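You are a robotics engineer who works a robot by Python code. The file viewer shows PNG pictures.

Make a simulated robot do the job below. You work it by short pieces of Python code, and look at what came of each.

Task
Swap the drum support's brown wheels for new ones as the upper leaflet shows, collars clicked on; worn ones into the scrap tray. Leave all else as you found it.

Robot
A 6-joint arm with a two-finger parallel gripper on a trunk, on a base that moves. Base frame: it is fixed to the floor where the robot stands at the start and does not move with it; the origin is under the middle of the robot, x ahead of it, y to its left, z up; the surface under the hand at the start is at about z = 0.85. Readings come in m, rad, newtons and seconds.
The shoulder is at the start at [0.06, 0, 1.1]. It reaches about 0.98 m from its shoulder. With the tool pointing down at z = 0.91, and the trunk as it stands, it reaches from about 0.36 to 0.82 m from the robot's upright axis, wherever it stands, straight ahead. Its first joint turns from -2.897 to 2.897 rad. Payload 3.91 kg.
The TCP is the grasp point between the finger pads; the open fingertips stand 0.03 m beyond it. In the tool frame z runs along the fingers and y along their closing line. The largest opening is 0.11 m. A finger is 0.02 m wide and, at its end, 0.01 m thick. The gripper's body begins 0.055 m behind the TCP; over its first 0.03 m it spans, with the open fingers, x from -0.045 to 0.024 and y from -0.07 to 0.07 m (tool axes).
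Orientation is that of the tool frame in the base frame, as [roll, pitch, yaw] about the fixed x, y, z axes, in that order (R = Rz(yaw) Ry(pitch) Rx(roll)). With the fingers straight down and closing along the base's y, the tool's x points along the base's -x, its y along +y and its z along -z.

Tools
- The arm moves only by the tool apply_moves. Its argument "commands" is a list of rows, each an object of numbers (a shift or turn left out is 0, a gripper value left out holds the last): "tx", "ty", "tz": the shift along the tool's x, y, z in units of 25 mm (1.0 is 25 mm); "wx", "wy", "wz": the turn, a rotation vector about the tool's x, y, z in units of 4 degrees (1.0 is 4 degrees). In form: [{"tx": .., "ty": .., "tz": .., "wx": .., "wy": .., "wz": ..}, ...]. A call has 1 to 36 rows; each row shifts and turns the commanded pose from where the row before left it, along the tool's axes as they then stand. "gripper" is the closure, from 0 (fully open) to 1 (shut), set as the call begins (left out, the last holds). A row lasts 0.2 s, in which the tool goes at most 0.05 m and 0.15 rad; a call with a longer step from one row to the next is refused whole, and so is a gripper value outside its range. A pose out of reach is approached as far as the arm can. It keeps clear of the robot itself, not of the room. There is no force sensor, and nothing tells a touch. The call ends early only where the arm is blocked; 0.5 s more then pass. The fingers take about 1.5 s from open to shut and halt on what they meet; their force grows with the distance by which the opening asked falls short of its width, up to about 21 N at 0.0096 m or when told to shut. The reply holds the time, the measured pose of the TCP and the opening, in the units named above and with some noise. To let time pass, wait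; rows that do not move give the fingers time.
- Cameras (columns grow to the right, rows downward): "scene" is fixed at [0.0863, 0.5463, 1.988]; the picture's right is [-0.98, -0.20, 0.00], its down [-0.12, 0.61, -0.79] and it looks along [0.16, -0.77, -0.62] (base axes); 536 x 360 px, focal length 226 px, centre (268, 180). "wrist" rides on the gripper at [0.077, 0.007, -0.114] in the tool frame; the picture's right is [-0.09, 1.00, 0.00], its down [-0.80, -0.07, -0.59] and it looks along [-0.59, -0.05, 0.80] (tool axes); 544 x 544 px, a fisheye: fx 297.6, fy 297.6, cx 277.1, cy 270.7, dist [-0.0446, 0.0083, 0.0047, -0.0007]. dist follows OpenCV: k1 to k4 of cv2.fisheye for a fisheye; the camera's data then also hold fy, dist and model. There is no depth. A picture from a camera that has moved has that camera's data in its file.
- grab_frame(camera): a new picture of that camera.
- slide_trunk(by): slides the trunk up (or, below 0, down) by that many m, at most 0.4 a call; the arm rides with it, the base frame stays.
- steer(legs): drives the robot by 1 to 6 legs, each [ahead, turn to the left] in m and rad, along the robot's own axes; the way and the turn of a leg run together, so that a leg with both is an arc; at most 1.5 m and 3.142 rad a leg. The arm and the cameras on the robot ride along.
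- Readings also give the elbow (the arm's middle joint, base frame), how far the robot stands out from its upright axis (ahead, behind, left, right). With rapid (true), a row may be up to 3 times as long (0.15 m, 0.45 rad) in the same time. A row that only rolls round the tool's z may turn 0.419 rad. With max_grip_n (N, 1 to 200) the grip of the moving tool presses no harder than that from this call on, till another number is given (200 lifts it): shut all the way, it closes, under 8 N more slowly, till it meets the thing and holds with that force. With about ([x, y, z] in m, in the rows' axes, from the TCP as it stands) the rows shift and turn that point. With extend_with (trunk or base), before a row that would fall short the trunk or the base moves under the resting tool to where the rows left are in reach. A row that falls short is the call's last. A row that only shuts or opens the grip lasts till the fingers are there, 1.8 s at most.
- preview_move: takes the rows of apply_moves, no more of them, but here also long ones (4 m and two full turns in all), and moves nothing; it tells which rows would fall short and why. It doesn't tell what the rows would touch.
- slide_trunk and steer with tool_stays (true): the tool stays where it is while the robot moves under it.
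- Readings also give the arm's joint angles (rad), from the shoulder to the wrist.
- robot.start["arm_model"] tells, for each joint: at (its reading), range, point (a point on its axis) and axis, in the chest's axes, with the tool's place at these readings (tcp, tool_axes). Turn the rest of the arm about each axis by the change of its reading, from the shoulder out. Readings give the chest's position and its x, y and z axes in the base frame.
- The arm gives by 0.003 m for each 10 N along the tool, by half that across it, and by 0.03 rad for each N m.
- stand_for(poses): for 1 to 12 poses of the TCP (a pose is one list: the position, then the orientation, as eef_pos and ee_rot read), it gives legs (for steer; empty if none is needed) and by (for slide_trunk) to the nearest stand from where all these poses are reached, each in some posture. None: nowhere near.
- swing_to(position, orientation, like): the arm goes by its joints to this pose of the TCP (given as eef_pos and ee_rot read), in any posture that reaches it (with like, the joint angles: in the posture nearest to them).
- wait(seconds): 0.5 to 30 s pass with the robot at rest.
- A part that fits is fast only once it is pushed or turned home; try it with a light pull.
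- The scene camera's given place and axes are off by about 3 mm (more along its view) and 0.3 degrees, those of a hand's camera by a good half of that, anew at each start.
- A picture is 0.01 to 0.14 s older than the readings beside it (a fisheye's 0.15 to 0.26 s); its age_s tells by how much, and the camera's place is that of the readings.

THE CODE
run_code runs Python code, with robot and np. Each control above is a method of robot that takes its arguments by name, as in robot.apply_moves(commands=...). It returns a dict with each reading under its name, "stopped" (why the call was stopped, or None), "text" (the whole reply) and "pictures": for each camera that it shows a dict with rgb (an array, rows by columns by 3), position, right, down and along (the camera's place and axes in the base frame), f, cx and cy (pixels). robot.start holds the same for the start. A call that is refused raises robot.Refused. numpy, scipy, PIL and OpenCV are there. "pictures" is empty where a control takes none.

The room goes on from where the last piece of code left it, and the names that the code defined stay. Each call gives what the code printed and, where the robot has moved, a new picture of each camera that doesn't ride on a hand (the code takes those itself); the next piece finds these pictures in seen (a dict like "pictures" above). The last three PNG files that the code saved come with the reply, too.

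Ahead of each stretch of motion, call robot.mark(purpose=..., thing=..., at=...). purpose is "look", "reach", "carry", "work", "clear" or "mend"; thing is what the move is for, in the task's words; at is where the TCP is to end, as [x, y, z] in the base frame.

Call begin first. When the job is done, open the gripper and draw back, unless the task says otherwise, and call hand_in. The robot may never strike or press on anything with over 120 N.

Request:
begin()

```text
The code runs in /workdir/runs/start0.
time_s: 0.0
eef_pos: [0.3498, -0.1942, 1.1587]
ee_rot: [-3.141, 0.0, -3.14]
gripper_width: 0.11
joint angles: [0.595, -0.087, 0.0, 2.136, 0.0, 1.093, -0.595]
elbow: [0.0623, -0.0013, 1.4997]
trunk travel left (down, up): [-0.525, 0.085]
robot x, y, heading: [0.0018, -0.0036, -0.0]
stands out: [0.405, 0.26, 0.263, 0.265]
chest position: [-0.0, 0.0006, 1.0989]
chest axes: [[1.0, 0.0, 0.0], [0.0, 1.0, 0.0], [0.0, 0.0, 1.0]]
at 0 s; pictures: scene
```

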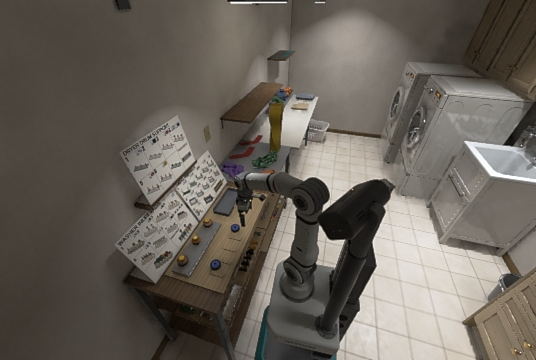

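```python
from PIL import Image
import cv2, json
print(robot.start.keys())
print(robot.start['text'])
print(robot.start['arm_model'])
s=robot.grab_frame(camera='scene'); w=robot.grab_frame(camera='wrist')
print(w['text'])
P=s['pictures']['scene']; print({k:v for k,v in P.items() if k!='rgb'})
W=w['pictures']['wrist']; print({k:v for k,v in W.items() if k!='rgb'})
Image.fromarray(P['rgb']).crop((100,100,300,320)).resize((1000,1100),Image.LANCZOS).save('s.png')
Image.fromarray(W['rgb']).resize((1088,1088),Image.LANCZOS).save('w.png')
```

```text
dict_keys(['stopped', 'text', 'time_s', 'eef_pos', 'ee_rot', 'gripper_width', 'joint angles', 'elbow', 'trunk travel left (down, up)', 'robot x, y, heading', 'stands out', 'chest position', 'chest axes', 'pictures', 'arm_model'])
time_s: 0.0
eef_pos: [0.3498, -0.1942, 1.1587]
ee_rot: [-3.141, 0.0, -3.14]
gripper_width: 0.11
joint angles: [0.595, -0.087, 0.0, 2.136, 0.0, 1.093, -0.595]
elbow: [0.0623, -0.0013, 1.4997]
trunk travel left (down, up): [-0.525, 0.085]
robot x, y, heading: [0.0018, -0.0036, -0.0]
stands out: [0.405, 0.26, 0.263, 0.265]
chest position: [-0.0, 0.0006, 1.0989]
chest axes: [[1.0, 0.0, 0.0], [0.0, 1.0, 0.0], [0.0, 0.0, 1.0]]
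{'at': [0.59481, -0.08709, 0.0, 2.13646, -0.00017, 1.09223, -0.59463], 'range': [[-2.86234, 2.86234], [-1.46608, 2.05949], [0.0, 0.0], [0.03491, 2.56563], [-2.86234, 2.86234], [-2.00713, 2.00713], [-3.00197, 3.00197]], 'point': [[0.06, 0.0, -0.1598], [0.06, 0.0, 0.0002], [0.0513, 0.0058, 0.1197], [0.0624, -0.0016, 0.4019], [0.1638, -0.0703, 0.381], [0.3488, -0.1954, 0.2651], [0.3488, -0.1954, 0.1951]], 'axis': [[0.0, 0.0, -1.0], [0.5603, 0.8283, 0.0], [0.0, 0.0, 0.0], [0.5603, 0.8283, 0.0], [0.7352, -0.4974, -0.4605], [0.5603, 0.8283, -0.0001], [0.0, -0.0001, -1.0]], 'slides': [False, False, False, False, False, False, False], 'tcp': [0.3488, -0.1954, 0.0601], 'tool_axes': [[-1.0, 0.0, 0.0], [0.0, 1.0, -0.0001], [0.0, -0.0001, -1.0]]}
taken
{'position': array([0.0863, 0.5463, 1.988 ]), 'right': array([-0.9795, -0.2013,  0.    ]), 'down': array([-0.1247,  0.6068, -0.785 ]), 'along': array([ 0.158 , -0.7689, -0.6195]), 'f': 225.7, 'cx': 268.0, 'cy': 180.0, 'age_s': 0.033}
{'position': array([ 0.2726, -0.1868,  1.274 ]), 'right': array([ 8.820e-02,  9.961e-01, -5.000e-04]), 'down': array([ 0.8009, -0.0706,  0.5947]), 'along': array([ 0.5923, -0.0529, -0.804 ]), 'f': 297.6, 'cx': 277.1, 'cy': 270.7, 'fy': 297.6, 'dist': array([-0.0446,  0.0083,  0.0047, -0.0007]), 'model': 'fisheye', 'age_s': 0.182}
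at 0 s; pictures: s.png, w.png
```

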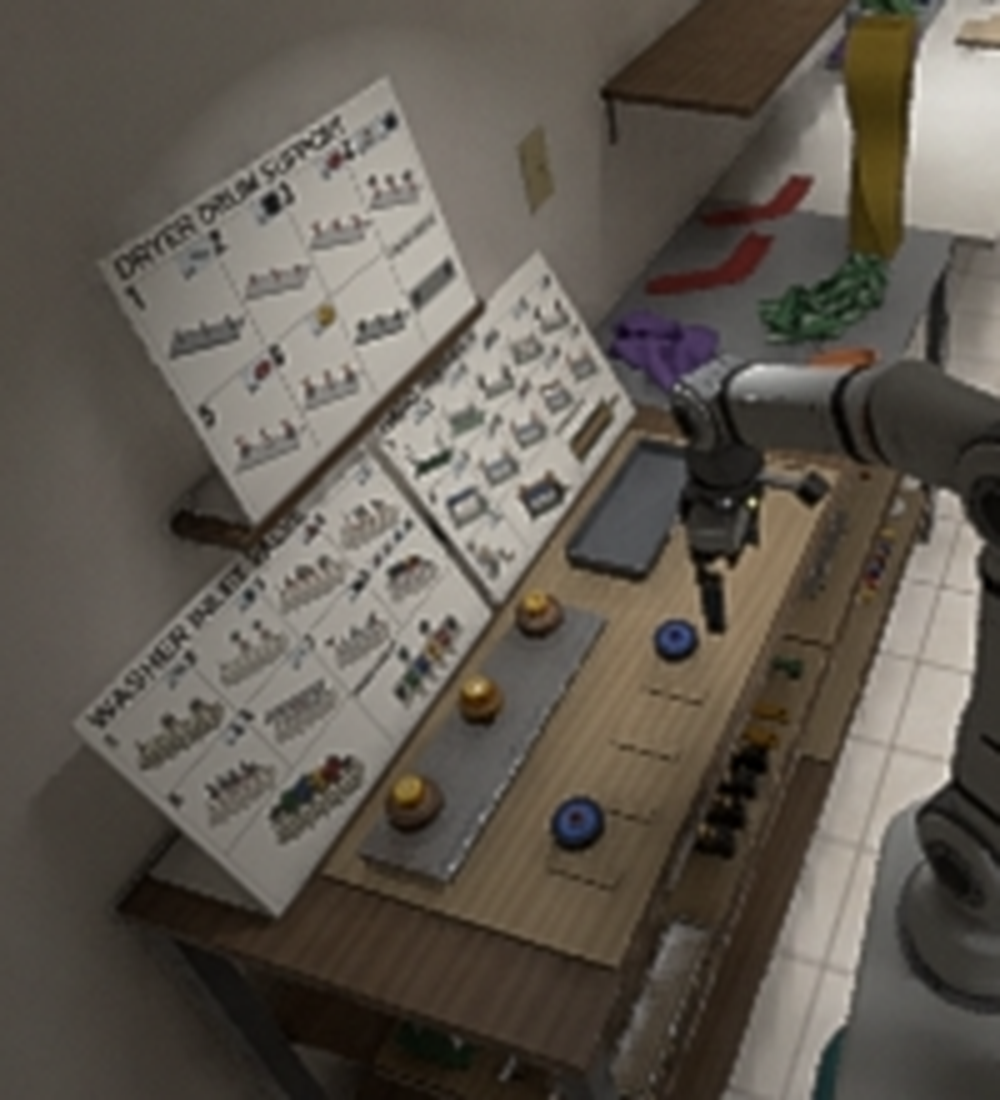

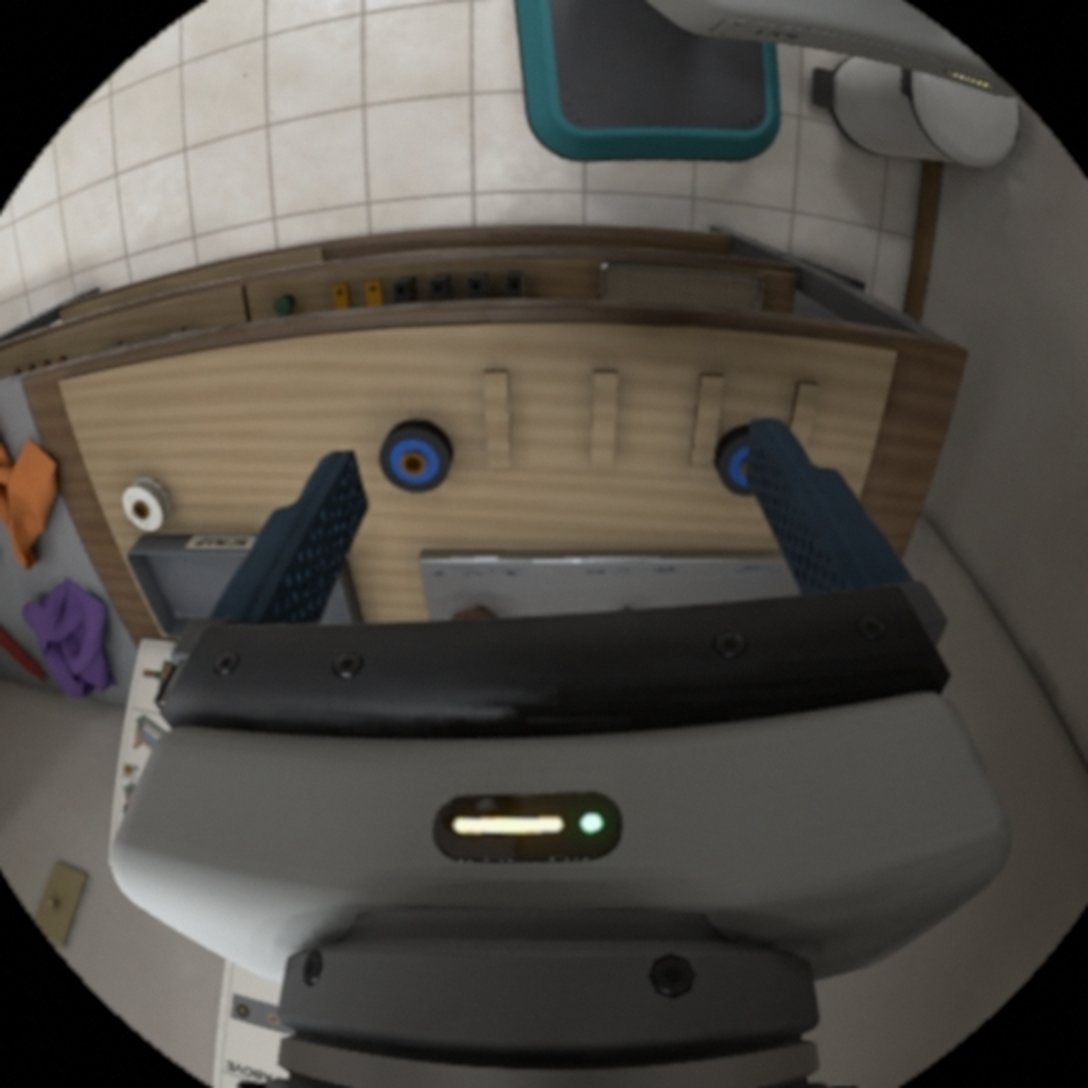

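```python
from scipy.spatial.transform import Rotation as Rot
def grab(cam,n=1):
    ims=[]
    for i in range(n):
        r=robot.grab_frame(camera=cam); p=r['pictures'][cam]; ims.append(p['rgb'].astype(float))
    p=dict(p); p['rgb']=np.clip(np.mean(ims,0),0,255).astype(np.uint8); p['f32']=np.mean(ims,0).astype(np.float32)
    return p
def ray(p,u,v):
    if p.get('model')=='fisheye':
        x=(u-p['cx'])/p['f']; y=(v-p['cy'])/p['fy']; td=np.hypot(x,y); k=p['dist']; t=td
        for i in range(20):
            t=td/(1+k[0]*t**2+k[1]*t**4+k[2]*t**6+k[3]*t**8)
        s=np.sin(t)/max(td,1e-9); d=np.array([x*s,y*s,np.cos(t)])
    else:
        d=np.array([(u-p['cx'])/p['f'],(v-p['cy'])/p['f'],1.]); d/=np.linalg.norm(d)
    return d[0]*p['right']+d[1]*p['down']+d[2]*p['along']
def hit(p,u,v,z):
    d=ray(p,u,v); return p['position']+d*(z-p['position'][2])/d[2]
def proj(p,X):
    X=np.asarray(X,float)-p['position']; x=X@p['right']; y=X@p['down']; z=X@p['along']
    if p.get('model')=='fisheye':
        r=np.hypot(x,y); t=np.arctan2(r,z); k=p['dist']; td=t*(1+k[0]*t**2+k[1]*t**4+k[2]*t**6+k[3]*t**8)
        return np.stack([p['cx']+p['f']*td*x/np.maximum(r,1e-9),p['cy']+p['fy']*td*y/np.maximum(r,1e-9)],-1)
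    return np.stack([p['cx']+p['f']*x/z,p['cy']+p['f']*y/z],-1)
def tri(obs):
    A=np.zeros((3,3)); b=np.zeros(3)
    for p,u,v in obs:
        d=ray(p,u,v); M=np.eye(3)-np.outer(d,d); A+=M; b+=M@p['position']
    X=np.linalg.solve(A,b); return X,[np.round(proj(p,X)-[u,v],1) for p,u,v in obs]
np.set_printoptions(precision=4,suppress=True,linewidth=150)
S0=grab('scene',12); W0=grab('wrist',8)
def crop(p,box,k,name):
    im=Image.fromarray(p['rgb']).crop(box); im.resize((im.width*k,im.height*k),Image.BICUBIC).save(name)
crop(S0,(115,110,205,210),11,'a.png')
crop(S0,(160,175,280,295),9,'b.png')
def sp(u,v): return (100+u/5-.5,100+v/5-.5)
def wp(u,v): return (u/2-.5,v/2-.5)
print(tri([(S0,*sp(676,637)),(W0,*wp(414,462))]))
print(tri([(S0,*sp(615,965)),(W0,*wp(896,352))]))
print(tri([(S0,*sp(606,620)),(W0,*wp(421,556))]))
for n,(u,v),z in [('w1',(410,790),.89),('w2',(478,690),.89),('w3',(537,603),.89),('b1',(577,820),.87),('b2',(676,637),.87),('matfl',(325,875),.85),('tray',(570,555),.87),('tray',(645,572),.87),('tray',(640,440),.87),('leafbl',(278,915),.85),('leafbr',(635,415),.85)]:
    print(n,hit(S0,*sp(u,v),z))
```

```text
(array([ 0.4717, -0.3104,  0.8931]), [array([0.2, 0.2]), array([-0.2,  1. ])])
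(array([0.4103, 0.0739, 0.8663]), [array([0.3, 0.1]), array([-0. ,  0.9])])
(array([ 0.5737, -0.3316,  0.8752]), [array([0.2, 0.3]), array([-0.6,  1.4])])
w1 [ 0.6922 -0.0507  0.89  ]
w2 [ 0.6793 -0.1897  0.89  ]
w3 [ 0.6664 -0.3313  0.89  ]
b1 [ 0.5069 -0.0644  0.87  ]
b2 [ 0.4814 -0.3295  0.87  ]
matfl [0.7524 0.0392 0.85  ]
tray [ 0.6682 -0.4372  0.87  ]
tray [ 0.5573 -0.4279  0.87  ]
tray [ 0.6571 -0.6878  0.87  ]
leafbl [0.7758 0.0885 0.85  ]
leafbr [ 0.6963 -0.7674  0.85  ]
at 0 s; pictures: a.png, b.png
```

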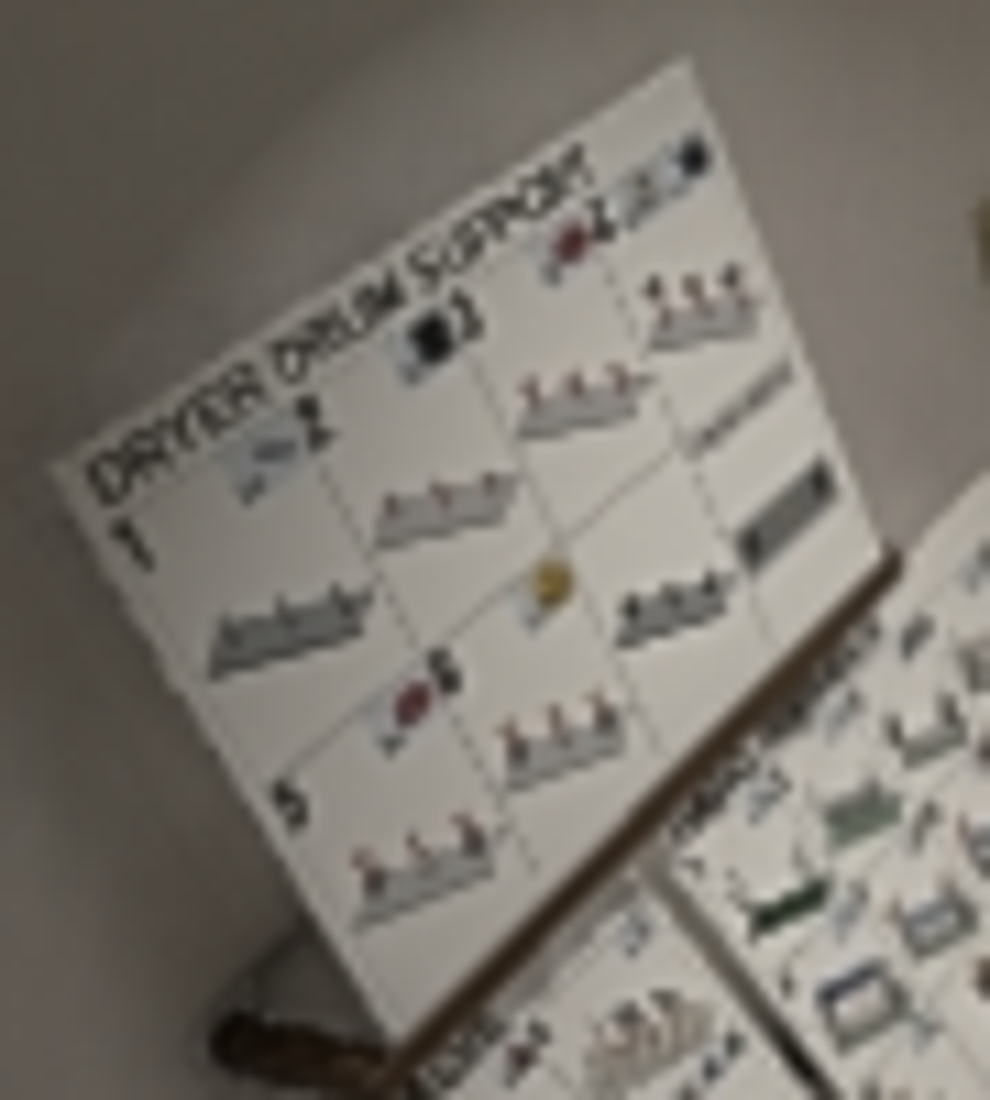

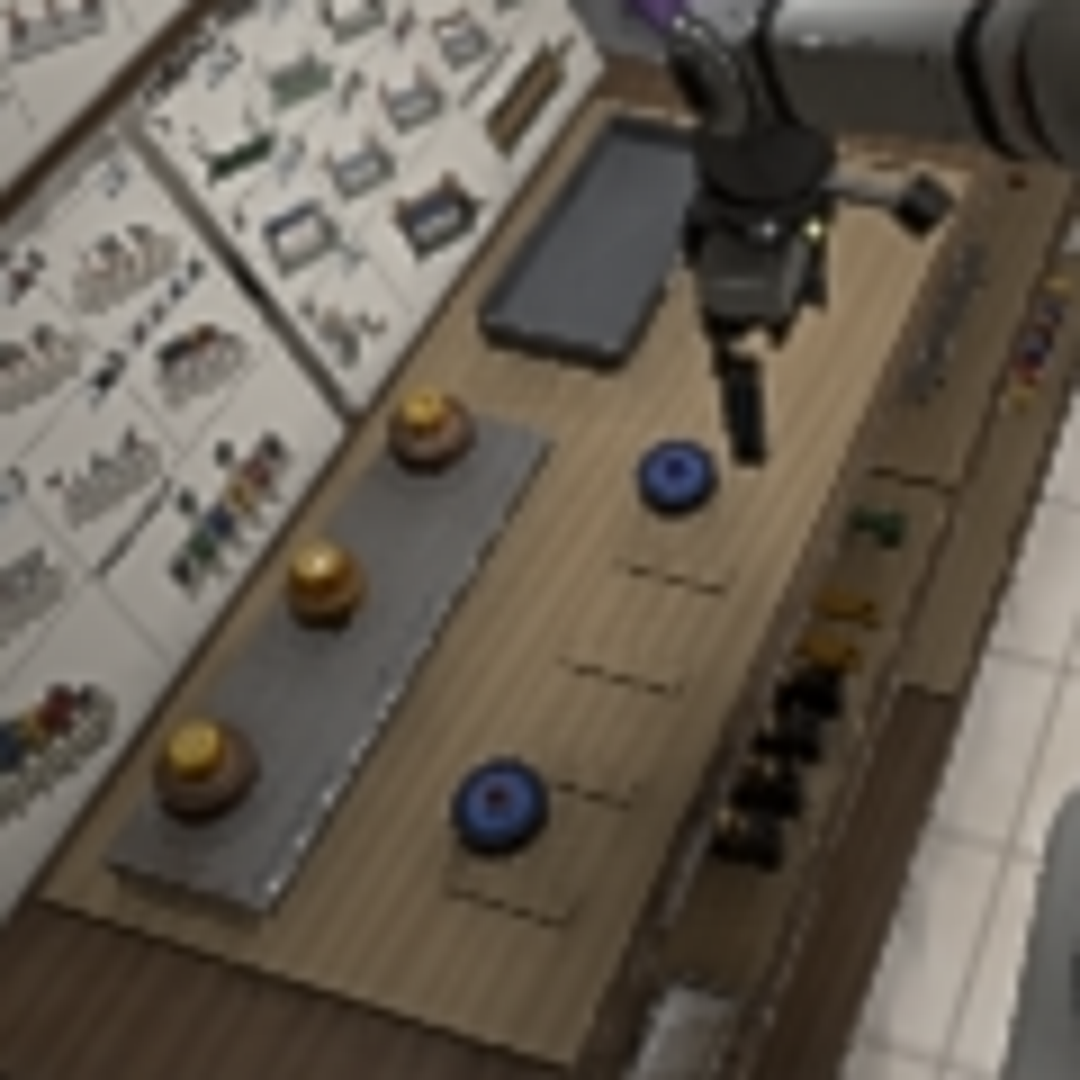

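```python
X,e=tri([(S0,115+820/11-.5,110+485/11-.5),(W0,*wp(241,1011))]); print(X,e)
from scipy.optimize import least_squares
cs=np.array([[115+45/11,110+462/11],[115+688/11,110+55/11],[115+888/11,110+550/11],[115+398/11,110+1045/11]])-.5
def rect(q):
    o=q[:3]; yaw,tl,w,h=q[3:]
    a=np.array([np.sin(yaw),-np.cos(yaw),0]); n=np.array([np.cos(yaw),np.sin(yaw),0]); up=n*np.sin(tl)+np.array([0,0,np.cos(tl)])
    return np.array([o+up*h,o+up*h+a*w,o+a*w,o]),np.cross(a,up)
def f(q):
    c,n=rect(q); return np.r_[(proj(S0,c)-cs).ravel(),1000*(X-c[3])@n]
r=least_squares(f,[.85,0,1.2,-.09,.3,.5,.35]); print(r.x,r.fun); print(rect(r.x))
crop(W0,(40,170,240,330),5,'a.png')
```

```text
[ 0.8067 -0.529   1.25  ] [array([-0. ,  0.1]), array([-0.2,  0.1])]
[ 0.8295 -0.1349  1.1875 -0.0836  0.1619  0.4264  0.3026] [-0.0478  0.2233  0.0408 -0.2495 -0.0362  0.2172  0.0485 -0.2121 -0.    ]
(array([[ 0.8781, -0.139 ,  1.4862],
       [ 0.8425, -0.5639,  1.4862],
       [ 0.7939, -0.5598,  1.1875],
       [ 0.8295, -0.1349,  1.1875]]), array([-0.9835,  0.0824,  0.1612]))
at 0 s; pictures: a.png
```

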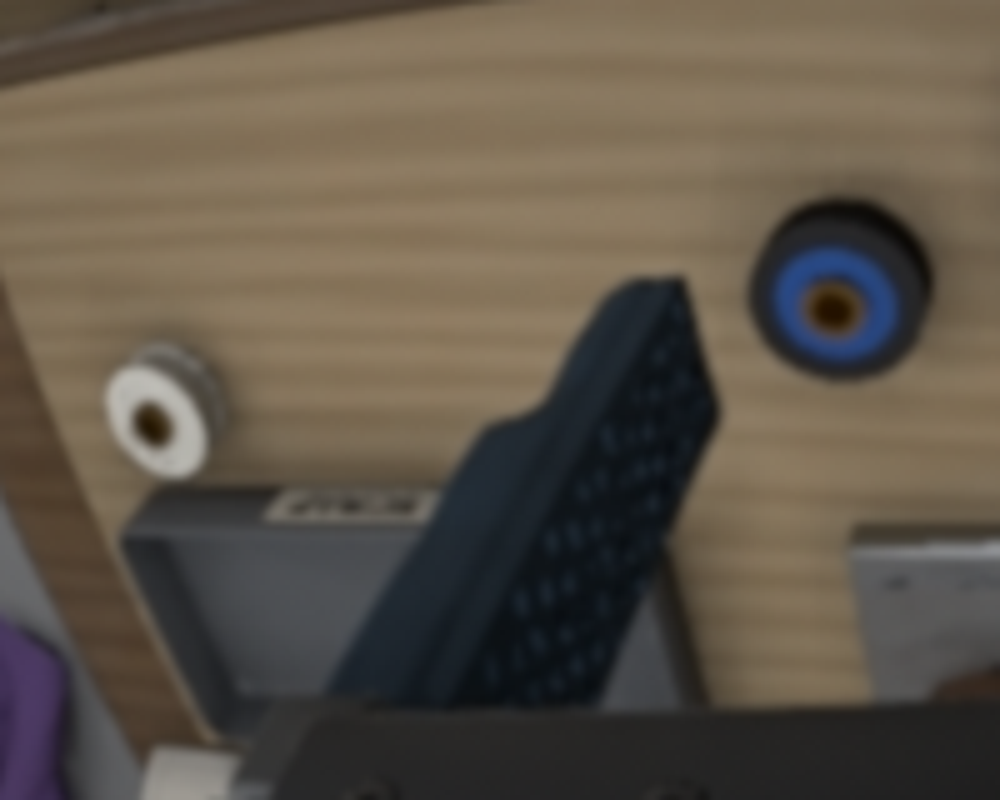

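```python
from scipy.spatial.transform import Slerp
def pose(r): return np.array(r['eef_pos'],float),Rot.from_euler('xyz',r['ee_rot']).as_matrix()
p0,R0=pose(robot.start)
CAM_T=R0.T@(W0['position']-p0); CAM_R=R0.T@np.c_[W0['right'],W0['down'],W0['along']]
print(CAM_T,CAM_R)
def camat(p,R):
    c={k:W0[k] for k in ['f','fy','cx','cy','dist','model']}
    c['position']=p+R@CAM_T; M=R@CAM_R; c['right'],c['down'],c['along']=M.T; return c
RD=np.diag([-1.,1,-1])
def ori(yaw=0,pitch=0):
    # yaw about base z (deg); pitch >0 swings the fingers from down towards ahead
    return (Rot.from_euler('z',yaw,degrees=True)*Rot.from_euler('y',-pitch,degrees=True)).as_matrix()@RD
def rows_from(poses,p,R):
    rows=[]
    for q,Q in poses:
        t=R.T@(q-p)/0.025; w=np.degrees(Rot.from_matrix(R.T@Q).as_rotvec())/4
        rows.append(dict(tx=float(t[0]),ty=float(t[1]),tz=float(t[2]),wx=float(w[0]),wy=float(w[1]),wz=float(w[2]))); p,R=q,Q
    return rows
C,nrm=rect(r.x)
edge=np.concatenate([np.linspace(C[i],C[(i+1)%4],20) for i in range(4)])
im=W0['rgb'].copy()
for (p,R,col) in [(np.array([.66,-.335,1.42]),ori(-5,74),(255,0,0)),(np.array([.66,-.335,1.36]),ori(-5,85),(0,255,0)),(np.array([.60,-.33,1.33]),ori(-5,88),(0,0,255))]:
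    uv=proj(camat(p,R),edge); cv2.polylines(im,[uv.astype(np.int32)],True,col,1)
    print(robot.preview_move(commands=rows_from([(p,R)],p0,R0))['text'])
Image.fromarray(im).resize((1088,1088)).save('a.png')
```

```text
[ 0.0772  0.0075 -0.1153] [[-0.0898 -0.8008 -0.5922]
 [ 0.996  -0.0722 -0.0534]
 [-0.0001 -0.5947  0.804 ]]
every row is in reach
every row is in reach
every row is in reach
at 0 s; pictures: scene, a.png
```

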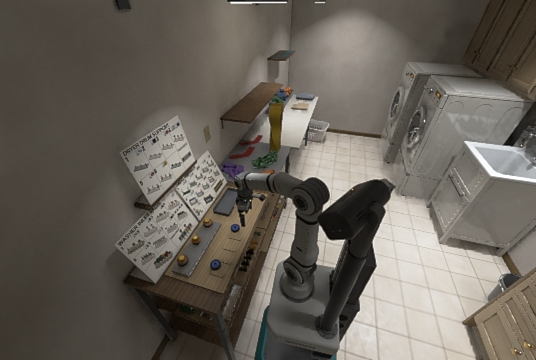

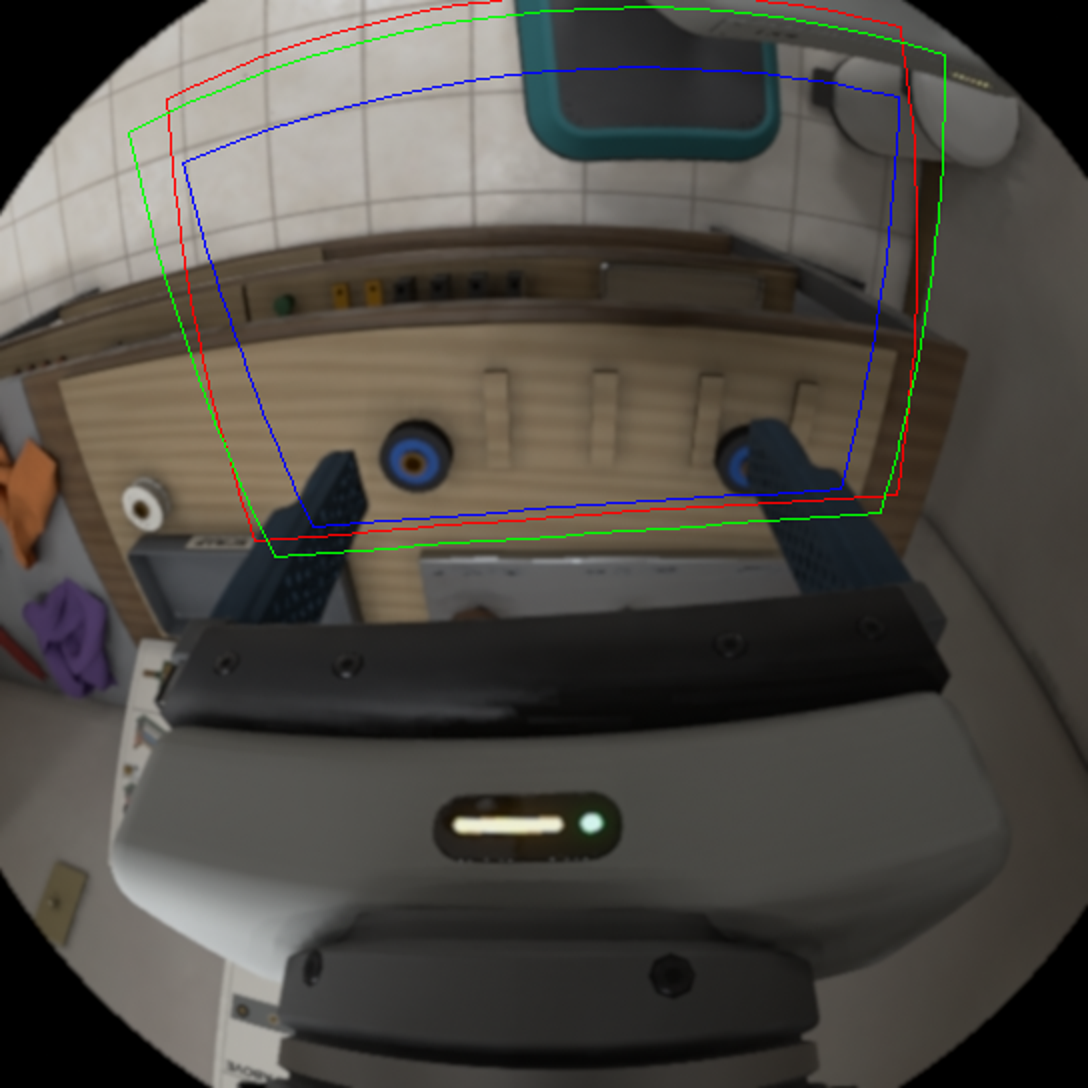

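```python
ST={'p':p0.copy(),'R':R0.copy(),'last':robot.start}
def path(wps,p,R,v=0.04,w=0.12,blend=0.03,vend=None,acc=0.014):
    # wps: list of (pos,R[,speed per row]); dense polyline, corners rounded, eased at both ends
    P=[p];Q=[R];V=[]
    for x in wps: P.append(np.array(x[0],float)); Q.append(x[1]); V.append(x[2] if len(x)>2 else v)
    L=[max(np.linalg.norm(P[i+1]-P[i]),np.linalg.norm(Rot.from_matrix(Q[i].T@Q[i+1]).as_rotvec())*V[i]/w,1e-5) for i in range(len(V))]
    s=np.r_[0,np.cumsum(L)]; sl=Slerp(s,Rot.from_matrix(np.array(Q))); P=np.array(P)
    def lin(t): return np.array([np.interp(t,s,P[:,k]) for k in range(3)])
    def at(t):
        for i in range(1,len(s)-1):
            b=min(blend,L[i-1]*.45,L[i]*.45)
            if b>0 and abs(t-s[i])<b:
                u=(t-s[i]+b)/(2*b); return (1-u)**2*lin(s[i]-b)+2*u*(1-u)*P[i]+u*u*lin(s[i]+b)
        return lin(t)
    n=600; g=np.linspace(0,s[-1],n); ds=g[1]; vm=np.array([V[min(np.searchsorted(s,t,side='right')-1,len(V)-1)] for t in g],float)
    vm[0]=vm[-1]=1e-4
    for i in range(1,n): vm[i]=min(vm[i],np.sqrt(vm[i-1]**2+2*acc*ds))
    for i in range(n-2,-1,-1): vm[i]=min(vm[i],np.sqrt(vm[i+1]**2+2*acc*ds))
    T=np.r_[0,np.cumsum(2*ds/(vm[1:]+vm[:-1]))]; N=max(1,int(np.ceil(T[-1])))
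    ts=np.interp(np.arange(1,N+1)*T[-1]/N,T,g); ts[-1]=s[-1]
    return [(at(t),sl(min(t,s[-1])).as_matrix()) for t in ts]
def show(r):
    p,R=pose(r); print('t',r['time_s'],'pos',p,'err mm',np.round((p-ST['p'])*1000,1),'rot err deg',np.round(np.degrees(Rot.from_matrix(R@ST['R'].T).as_rotvec()),2),'w',r['gripper_width'],'stopped',r['stopped'])
def go(wps,grip=None,force=None,dry=False,extra={},**kw):
    ps=path(wps,ST['p'],ST['R'],**kw); rows=rows_from(ps,ST['p'],ST['R'])
    if dry:
        print(len(rows),robot.preview_move(commands=rows[:36])['text']); return
    a=dict(extra)
    if grip is not None: a['gripper']=float(grip)
    if force is not None: a['max_grip_n']=force
    for i in range(0,len(rows),36):
        r=robot.apply_moves(commands=rows[i:i+36],**a); ST['last']=r
        if r['stopped']:
            print(r['text']); ST['p'],ST['R']=pose(r); return r
    ST['p'],ST['R']=ps[-1]; show(r); return r
tgt=np.array([.665,-.335,1.39])
go([(tgt,ori(-5,79))],dry=True)
robot.mark(purpose='look',thing='upper leaflet',at=tgt.tolist())
r1=go([(tgt,ori(-5,79))])
print(r1['text'],r1['pictures'].keys())
W1=grab('wrist',10)
Image.fromarray(W1['rgb']).rotate(180).resize((1088,1088),Image.BICUBIC).save('w.png')
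```

```text
15 every row is in reach
t 3.5 pos [ 0.6644 -0.3371  1.389 ] err mm [-0.6 -2.1 -1. ] rot err deg [-0.04 -0.06 -0.16] w 0.11 stopped None
time_s: 3.5
eef_pos: [0.6644, -0.3371, 1.389]
ee_rot: [-3.138, 1.38, 3.055]
gripper_width: 0.11
joint angles: [0.668, 0.276, 0.0, 1.522, 1.573, 0.567, -1.695]
elbow: [0.1763, -0.0903, 1.4743]
joints allow a turn about the tool's z of: [4.712, -1.222]
trunk travel left (down, up): [-0.525, 0.085]
robot x, y, heading: [0.0018, -0.0036, -0.0]
stands out: [0.701, 0.26, 0.263, 0.407]
chest position: [0.0001, 0.0005, 1.0989]
chest axes: [[1.0, 0.0, -0.0001], [0.0, 1.0, 0.0001], [0.0001, -0.0001, 1.0]] dict_keys([])
at 4 s; pictures: scene, w.png
```

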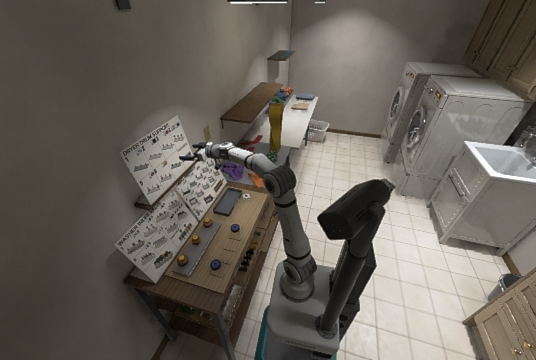

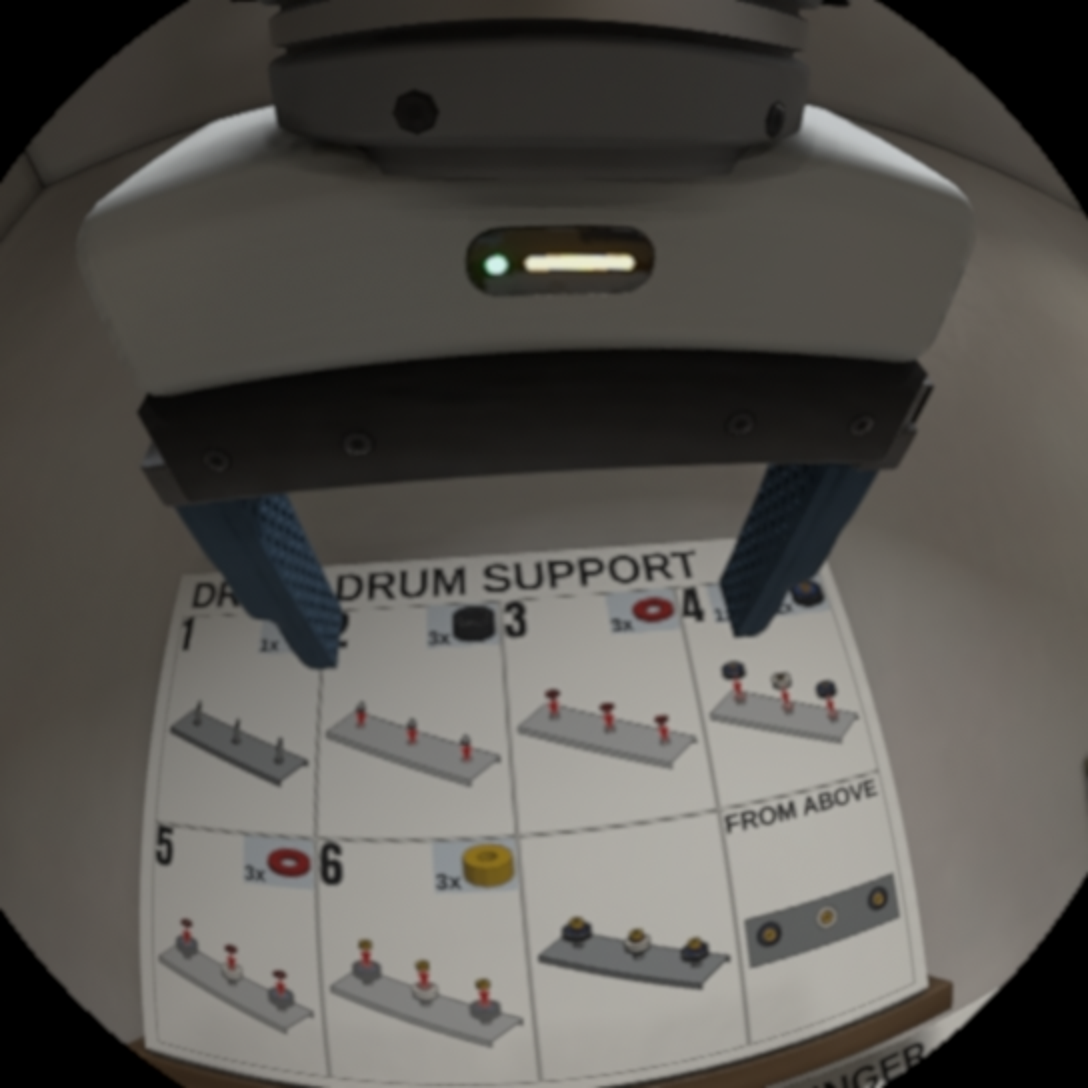

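```python
W1=grab('wrist',24); S1=grab('scene',16)
def sharpen(a,s=1.2,k=1.2): 
    return np.clip(a+k*(a-cv2.GaussianBlur(a,(0,0),s)),0,255)
def rectify(p,o,a,b,na,nb,sh=True,gain=1.):
    U,V=np.meshgrid(np.linspace(0,1,na),np.linspace(0,1,nb)); X=np.array(o)+U[...,None]*np.array(a)+V[...,None]*np.array(b)
    uv=proj(p,X).astype(np.float32); src=sharpen(p['f32']) if sh else p['f32']
    return np.clip(cv2.remap(src.astype(np.float32),uv[...,0],uv[...,1],cv2.INTER_CUBIC)*gain,0,255).astype(np.uint8)
im=rectify(W1,C[0],C[1]-C[0],C[3]-C[0],2000,1420,gain=1.4)
Image.fromarray(im[:,900:]).save('a.png'); Image.fromarray(im[:,:1100]).save('b.png')
crop(S1,(165,180,265,285),10,'c.png')
```

```text
at 4 s; pictures: a.png, b.png, c.png
```

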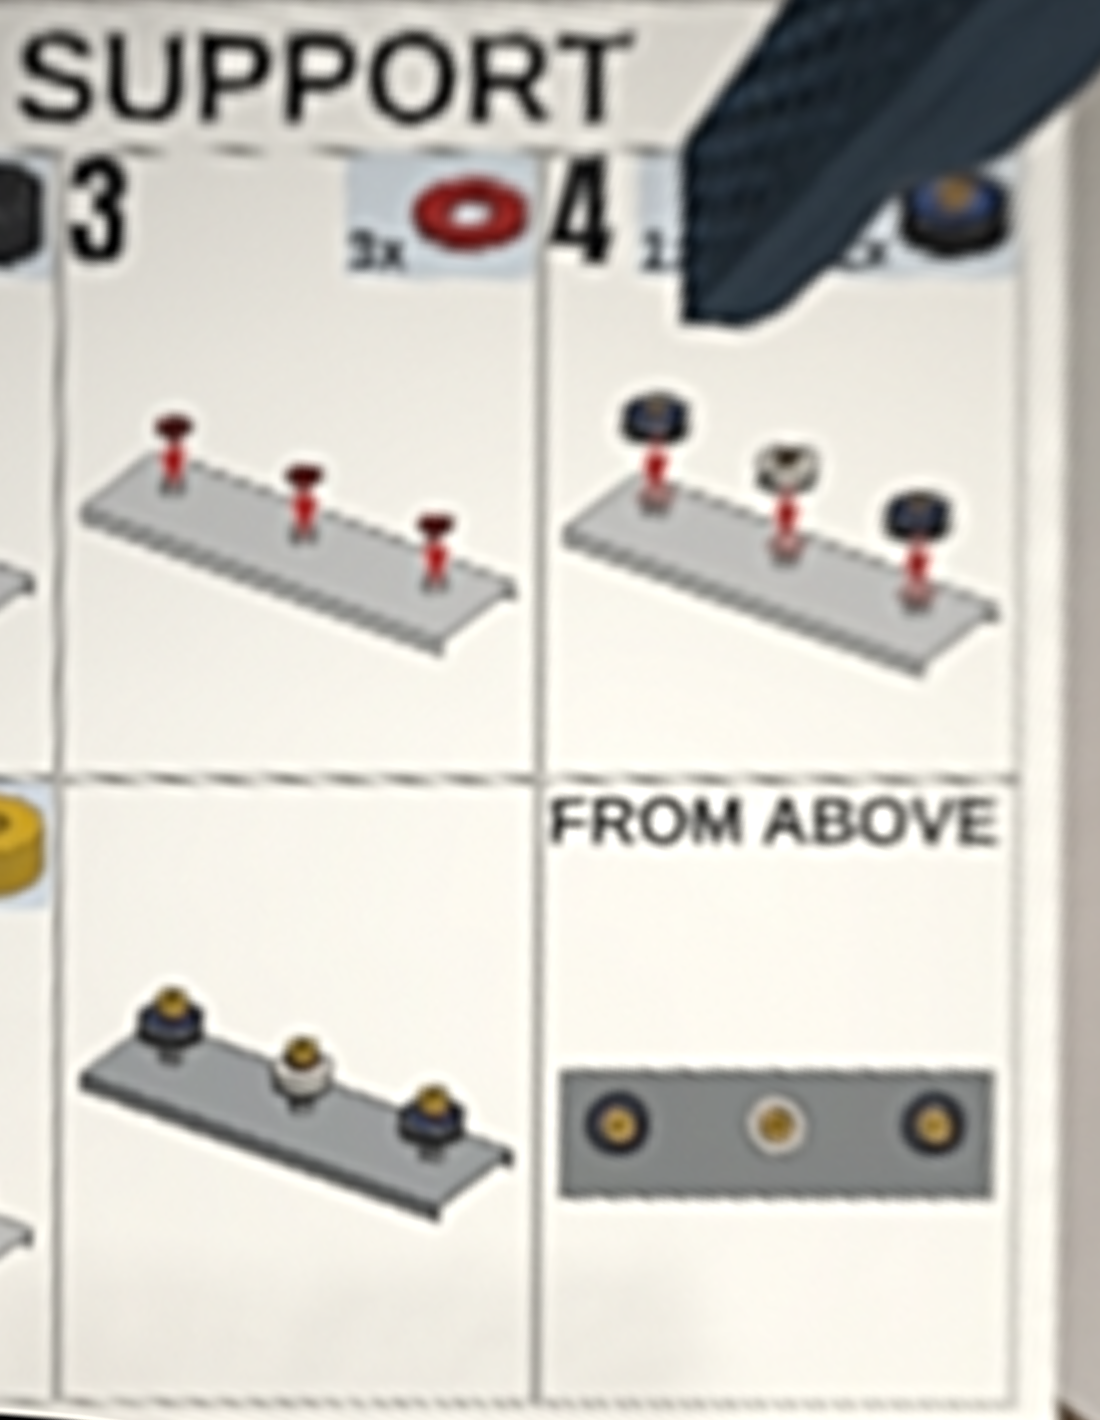

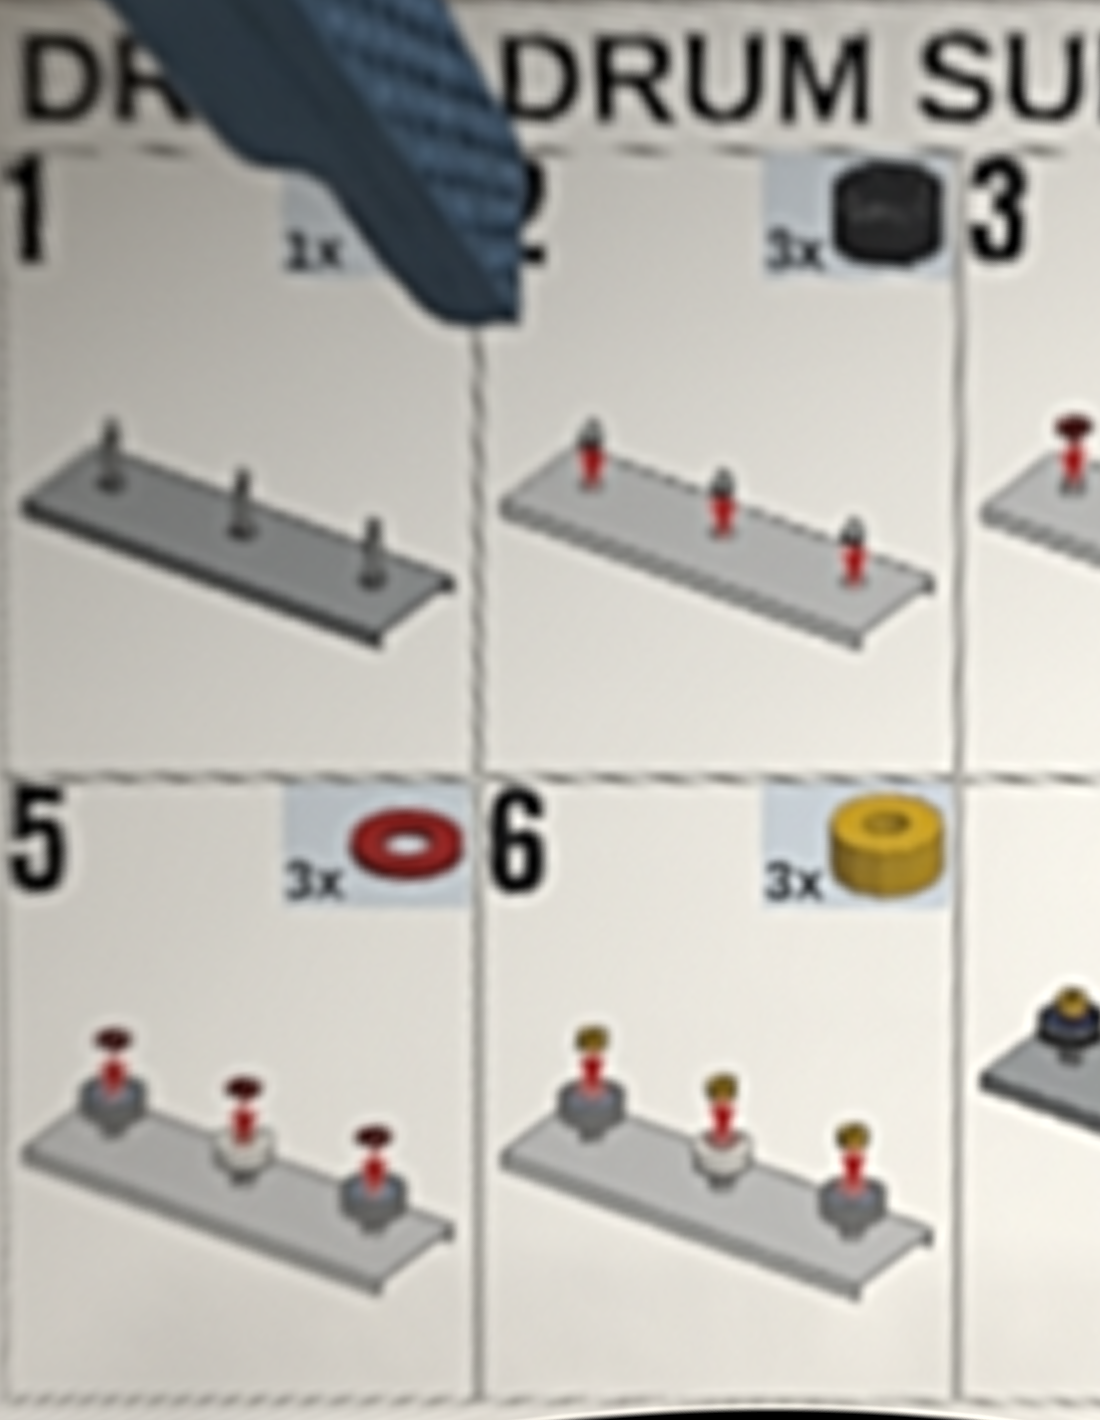

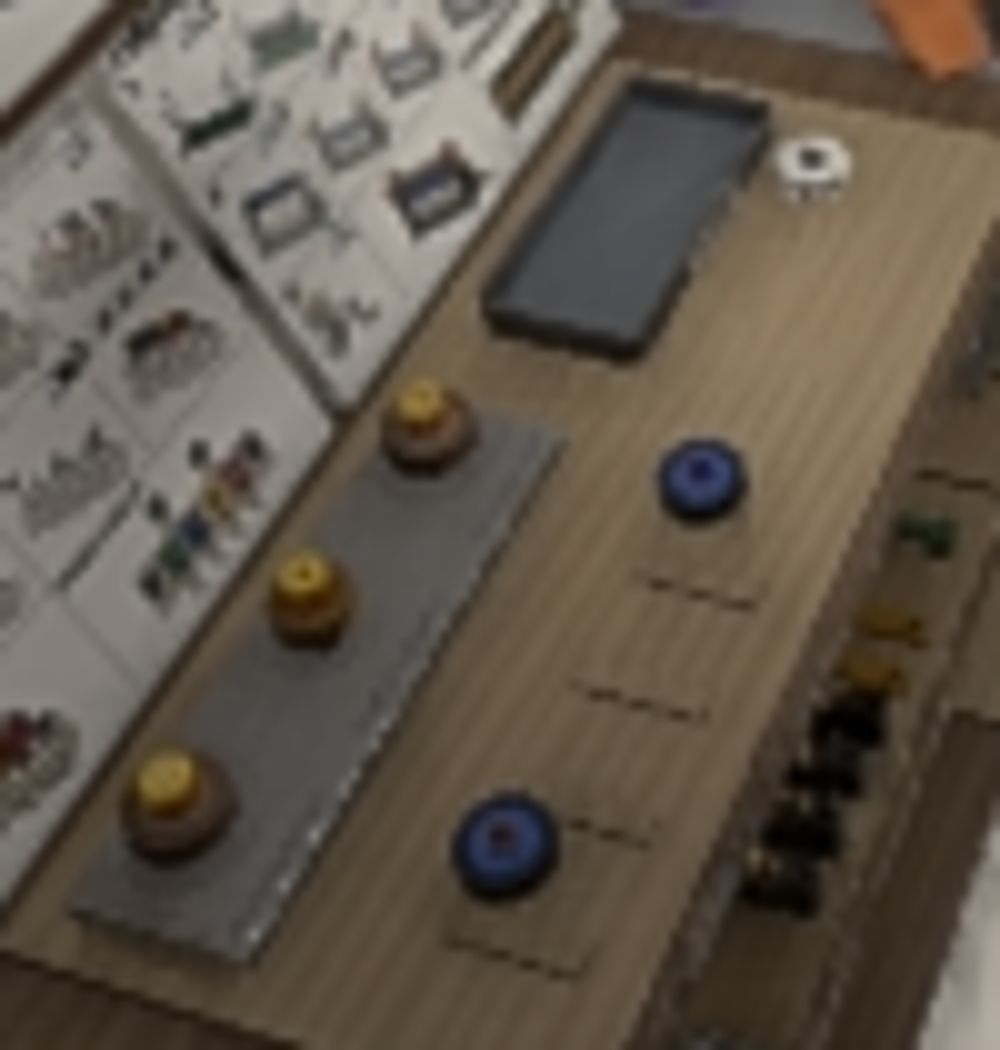

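```python
def c1(u,v): return (165+u/10-.5,180+v/10-.5)
def wa(u,v): return (40+u/5-.5,170+v/5-.5)
print('white',tri([(S1,*c1(813,160)),(W0,*wa(153,424))]))
print('blueR',tri([(S1,*c1(702,470)),(W0,*wa(834,311))]))
print('tray corner far',tri([(S1,*c1(770,102)),(W0,*wa(122,542))]))
print('plate corner',tri([(S1,*c1(565,433)),(W0,*wa(852,543))]))
print('mat corner',tri([(S1,*c1(1000,130)),(W0,*wp(60,380))]))
for n,uv,z in [('c1',(166,772),.94),('c2',(302,570),.94),('c3',(421,396),.94),('bL',(503,836),.89),('t',(485,297),.89),('t',(640,335),.89),('t',(632,82),.89),('t',(770,102),.89)]:
    print(n,hit(S1,*c1(*uv),z))
for u,v in [(484,371),(508,371),(487,468),(510,468),(594,371),(617,371),(592,462),(615,462),(700,375),(723,376),(694,465),(797,383),(817,384)]:
    print((u,v),hit(W0,*wp(u,v),.868))
for p in [(.51,-.66,.90),(.51,-.66,.97),(.69,-.05,1.0),(.66,-.33,1.02),(.6,-.5,.92),(.6,-.56,.92),(.6,-.62,.92),(.44,-.1,.89)]:
    print(p,robot.preview_move(commands=rows_from([(np.array(p),ori(-5,0))],ST['p'],ST['R']))['text'])
```

```text
white (array([ 0.4909, -0.6163,  0.8773]), [array([-0. ,  0.4]), array([-1.1,  0.7])])
blueR (array([ 0.471 , -0.3095,  0.8981]), [array([0.2, 0.2]), array([-0.2,  1. ])])
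tray corner far (array([ 0.5353, -0.6552,  0.8915]), [array([-0.2,  0.5]), array([-1.6,  0.5])])
plate corner (array([ 0.5691, -0.3294,  0.8843]), [array([0.3, 0.5]), array([-0.8,  1.9])])
mat corner (array([ 0.3228, -0.5125,  1.0131]), [array([0.6, 2. ]), array([-6.1,  8.2])])
c1 [ 0.669  -0.0274  0.94  ]
c2 [ 0.6577 -0.1621  0.94  ]
c3 [ 0.6451 -0.2985  0.94  ]
bL [ 0.5008 -0.0556  0.89  ]
t [ 0.6658 -0.4303  0.89  ]
t [ 0.5516 -0.4181  0.89  ]
t [ 0.6446 -0.6638  0.89  ]
t [ 0.5362 -0.6626  0.89  ]
(484, 371) [ 0.414  -0.2511  0.868 ]
(508, 371) [ 0.4159 -0.2338  0.868 ]
(487, 468) [ 0.4947 -0.2604  0.868 ]
(510, 468) [ 0.4965 -0.2424  0.868 ]
(594, 371) [ 0.4214 -0.1722  0.868 ]
(617, 371) [ 0.4226 -0.1556  0.868 ]
(592, 462) [ 0.4968 -0.1782  0.868 ]
(615, 462) [ 0.4982 -0.1602  0.868 ]
(700, 375) [ 0.4287 -0.0941  0.868 ]
(723, 376) [ 0.43   -0.0763  0.868 ]
(694, 465) [ 0.5053 -0.0971  0.868 ]
(797, 383) [ 0.4366 -0.0155  0.868 ]
(817, 384) [0.4374 0.002  0.868 ]
(0.51, -0.66, 0.9) would fall short: row 1 (row 1: the arm is stretched; short by 0.042 m and 0.105 rad; no clear posture reaches the last pose from here; it does with the base 0.2 m ahead and 0.0 to the left; it does with the tool turned by [-0.401, -0.332, 0.0] rad about the base axes; with extend_with the robot looks for a place from which the rows are in reach)
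(0.51, -0.66, 0.97) would fall short: row 1 (row 1: the arm is stretched; short by 0.052 m and 0.14 rad; no clear posture reaches the last pose from here; it does with the base 0.2 m ahead and 0.0 to the left; it does with the tool turned by [-0.401, -0.332, 0.0] rad about the base axes; with extend_with the robot looks for a place from which the rows are in reach)
(0.69, -0.05, 1.0) every row is in reach
(0.66, -0.33, 1.02) every row is in reach
(0.6, -0.5, 0.92) every row is in reach
(0.6, -0.56, 0.92) would fall short: row 1 (row 1: the arm is stretched; short by 0.008 m and 0.017 rad; no clear posture reaches the last pose from here; it does with the base 0.1 m ahead and 0.0 to the left; it does with the tool turned by [-0.524, 0.052, 0.0] rad about the base axes; with extend_with the robot looks for a place from which the rows are in reach)
(0.6, -0.62, 0.92) would fall short: row 1 (row 1: the arm is stretched; short by 0.08 m and 0.209 rad; no clear posture reaches the last pose from here; it does with the base 0.2 m ahead and 0.0 to the left; it does with the tool turned by [-0.401, -0.332, 0.0] rad about the base axes; with extend_with the robot looks for a place from which the rows are in reach)
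(0.44, -0.1, 0.89) every row is in reach
at 4 s; pictures: scene
```

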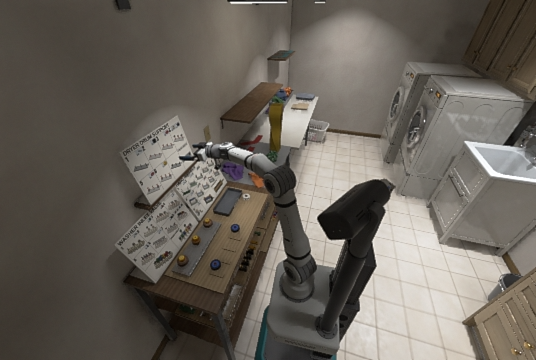

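```python
RW=ori(-5,0)
tgt=np.array([.59,-.28,1.09])
go([(tgt,RW)],dry=True)
robot.mark(purpose='reach',thing='right collar',at=tgt.tolist())
r2=go([(tgt,RW)])
W2=grab('wrist',16)
def view(p,name='w.png',box=(0,0,544,330),k=2,gain=1.3):
    a=np.clip(sharpen(p['f32'],1.2,.8)*gain,0,255).astype(np.uint8)
    im=Image.fromarray(a).crop(box); im.resize((im.width*k,im.height*k),Image.BICUBIC).save(name)
view(W2,k=3)
```

```text
15 every row is in reach
t 7.0 pos [ 0.5887 -0.2813  1.0924] err mm [-1.3 -1.3  2.4] rot err deg [-0.1  -0.05 -0.25] w 0.11 stopped None
at 7 s; pictures: scene, w.png
```

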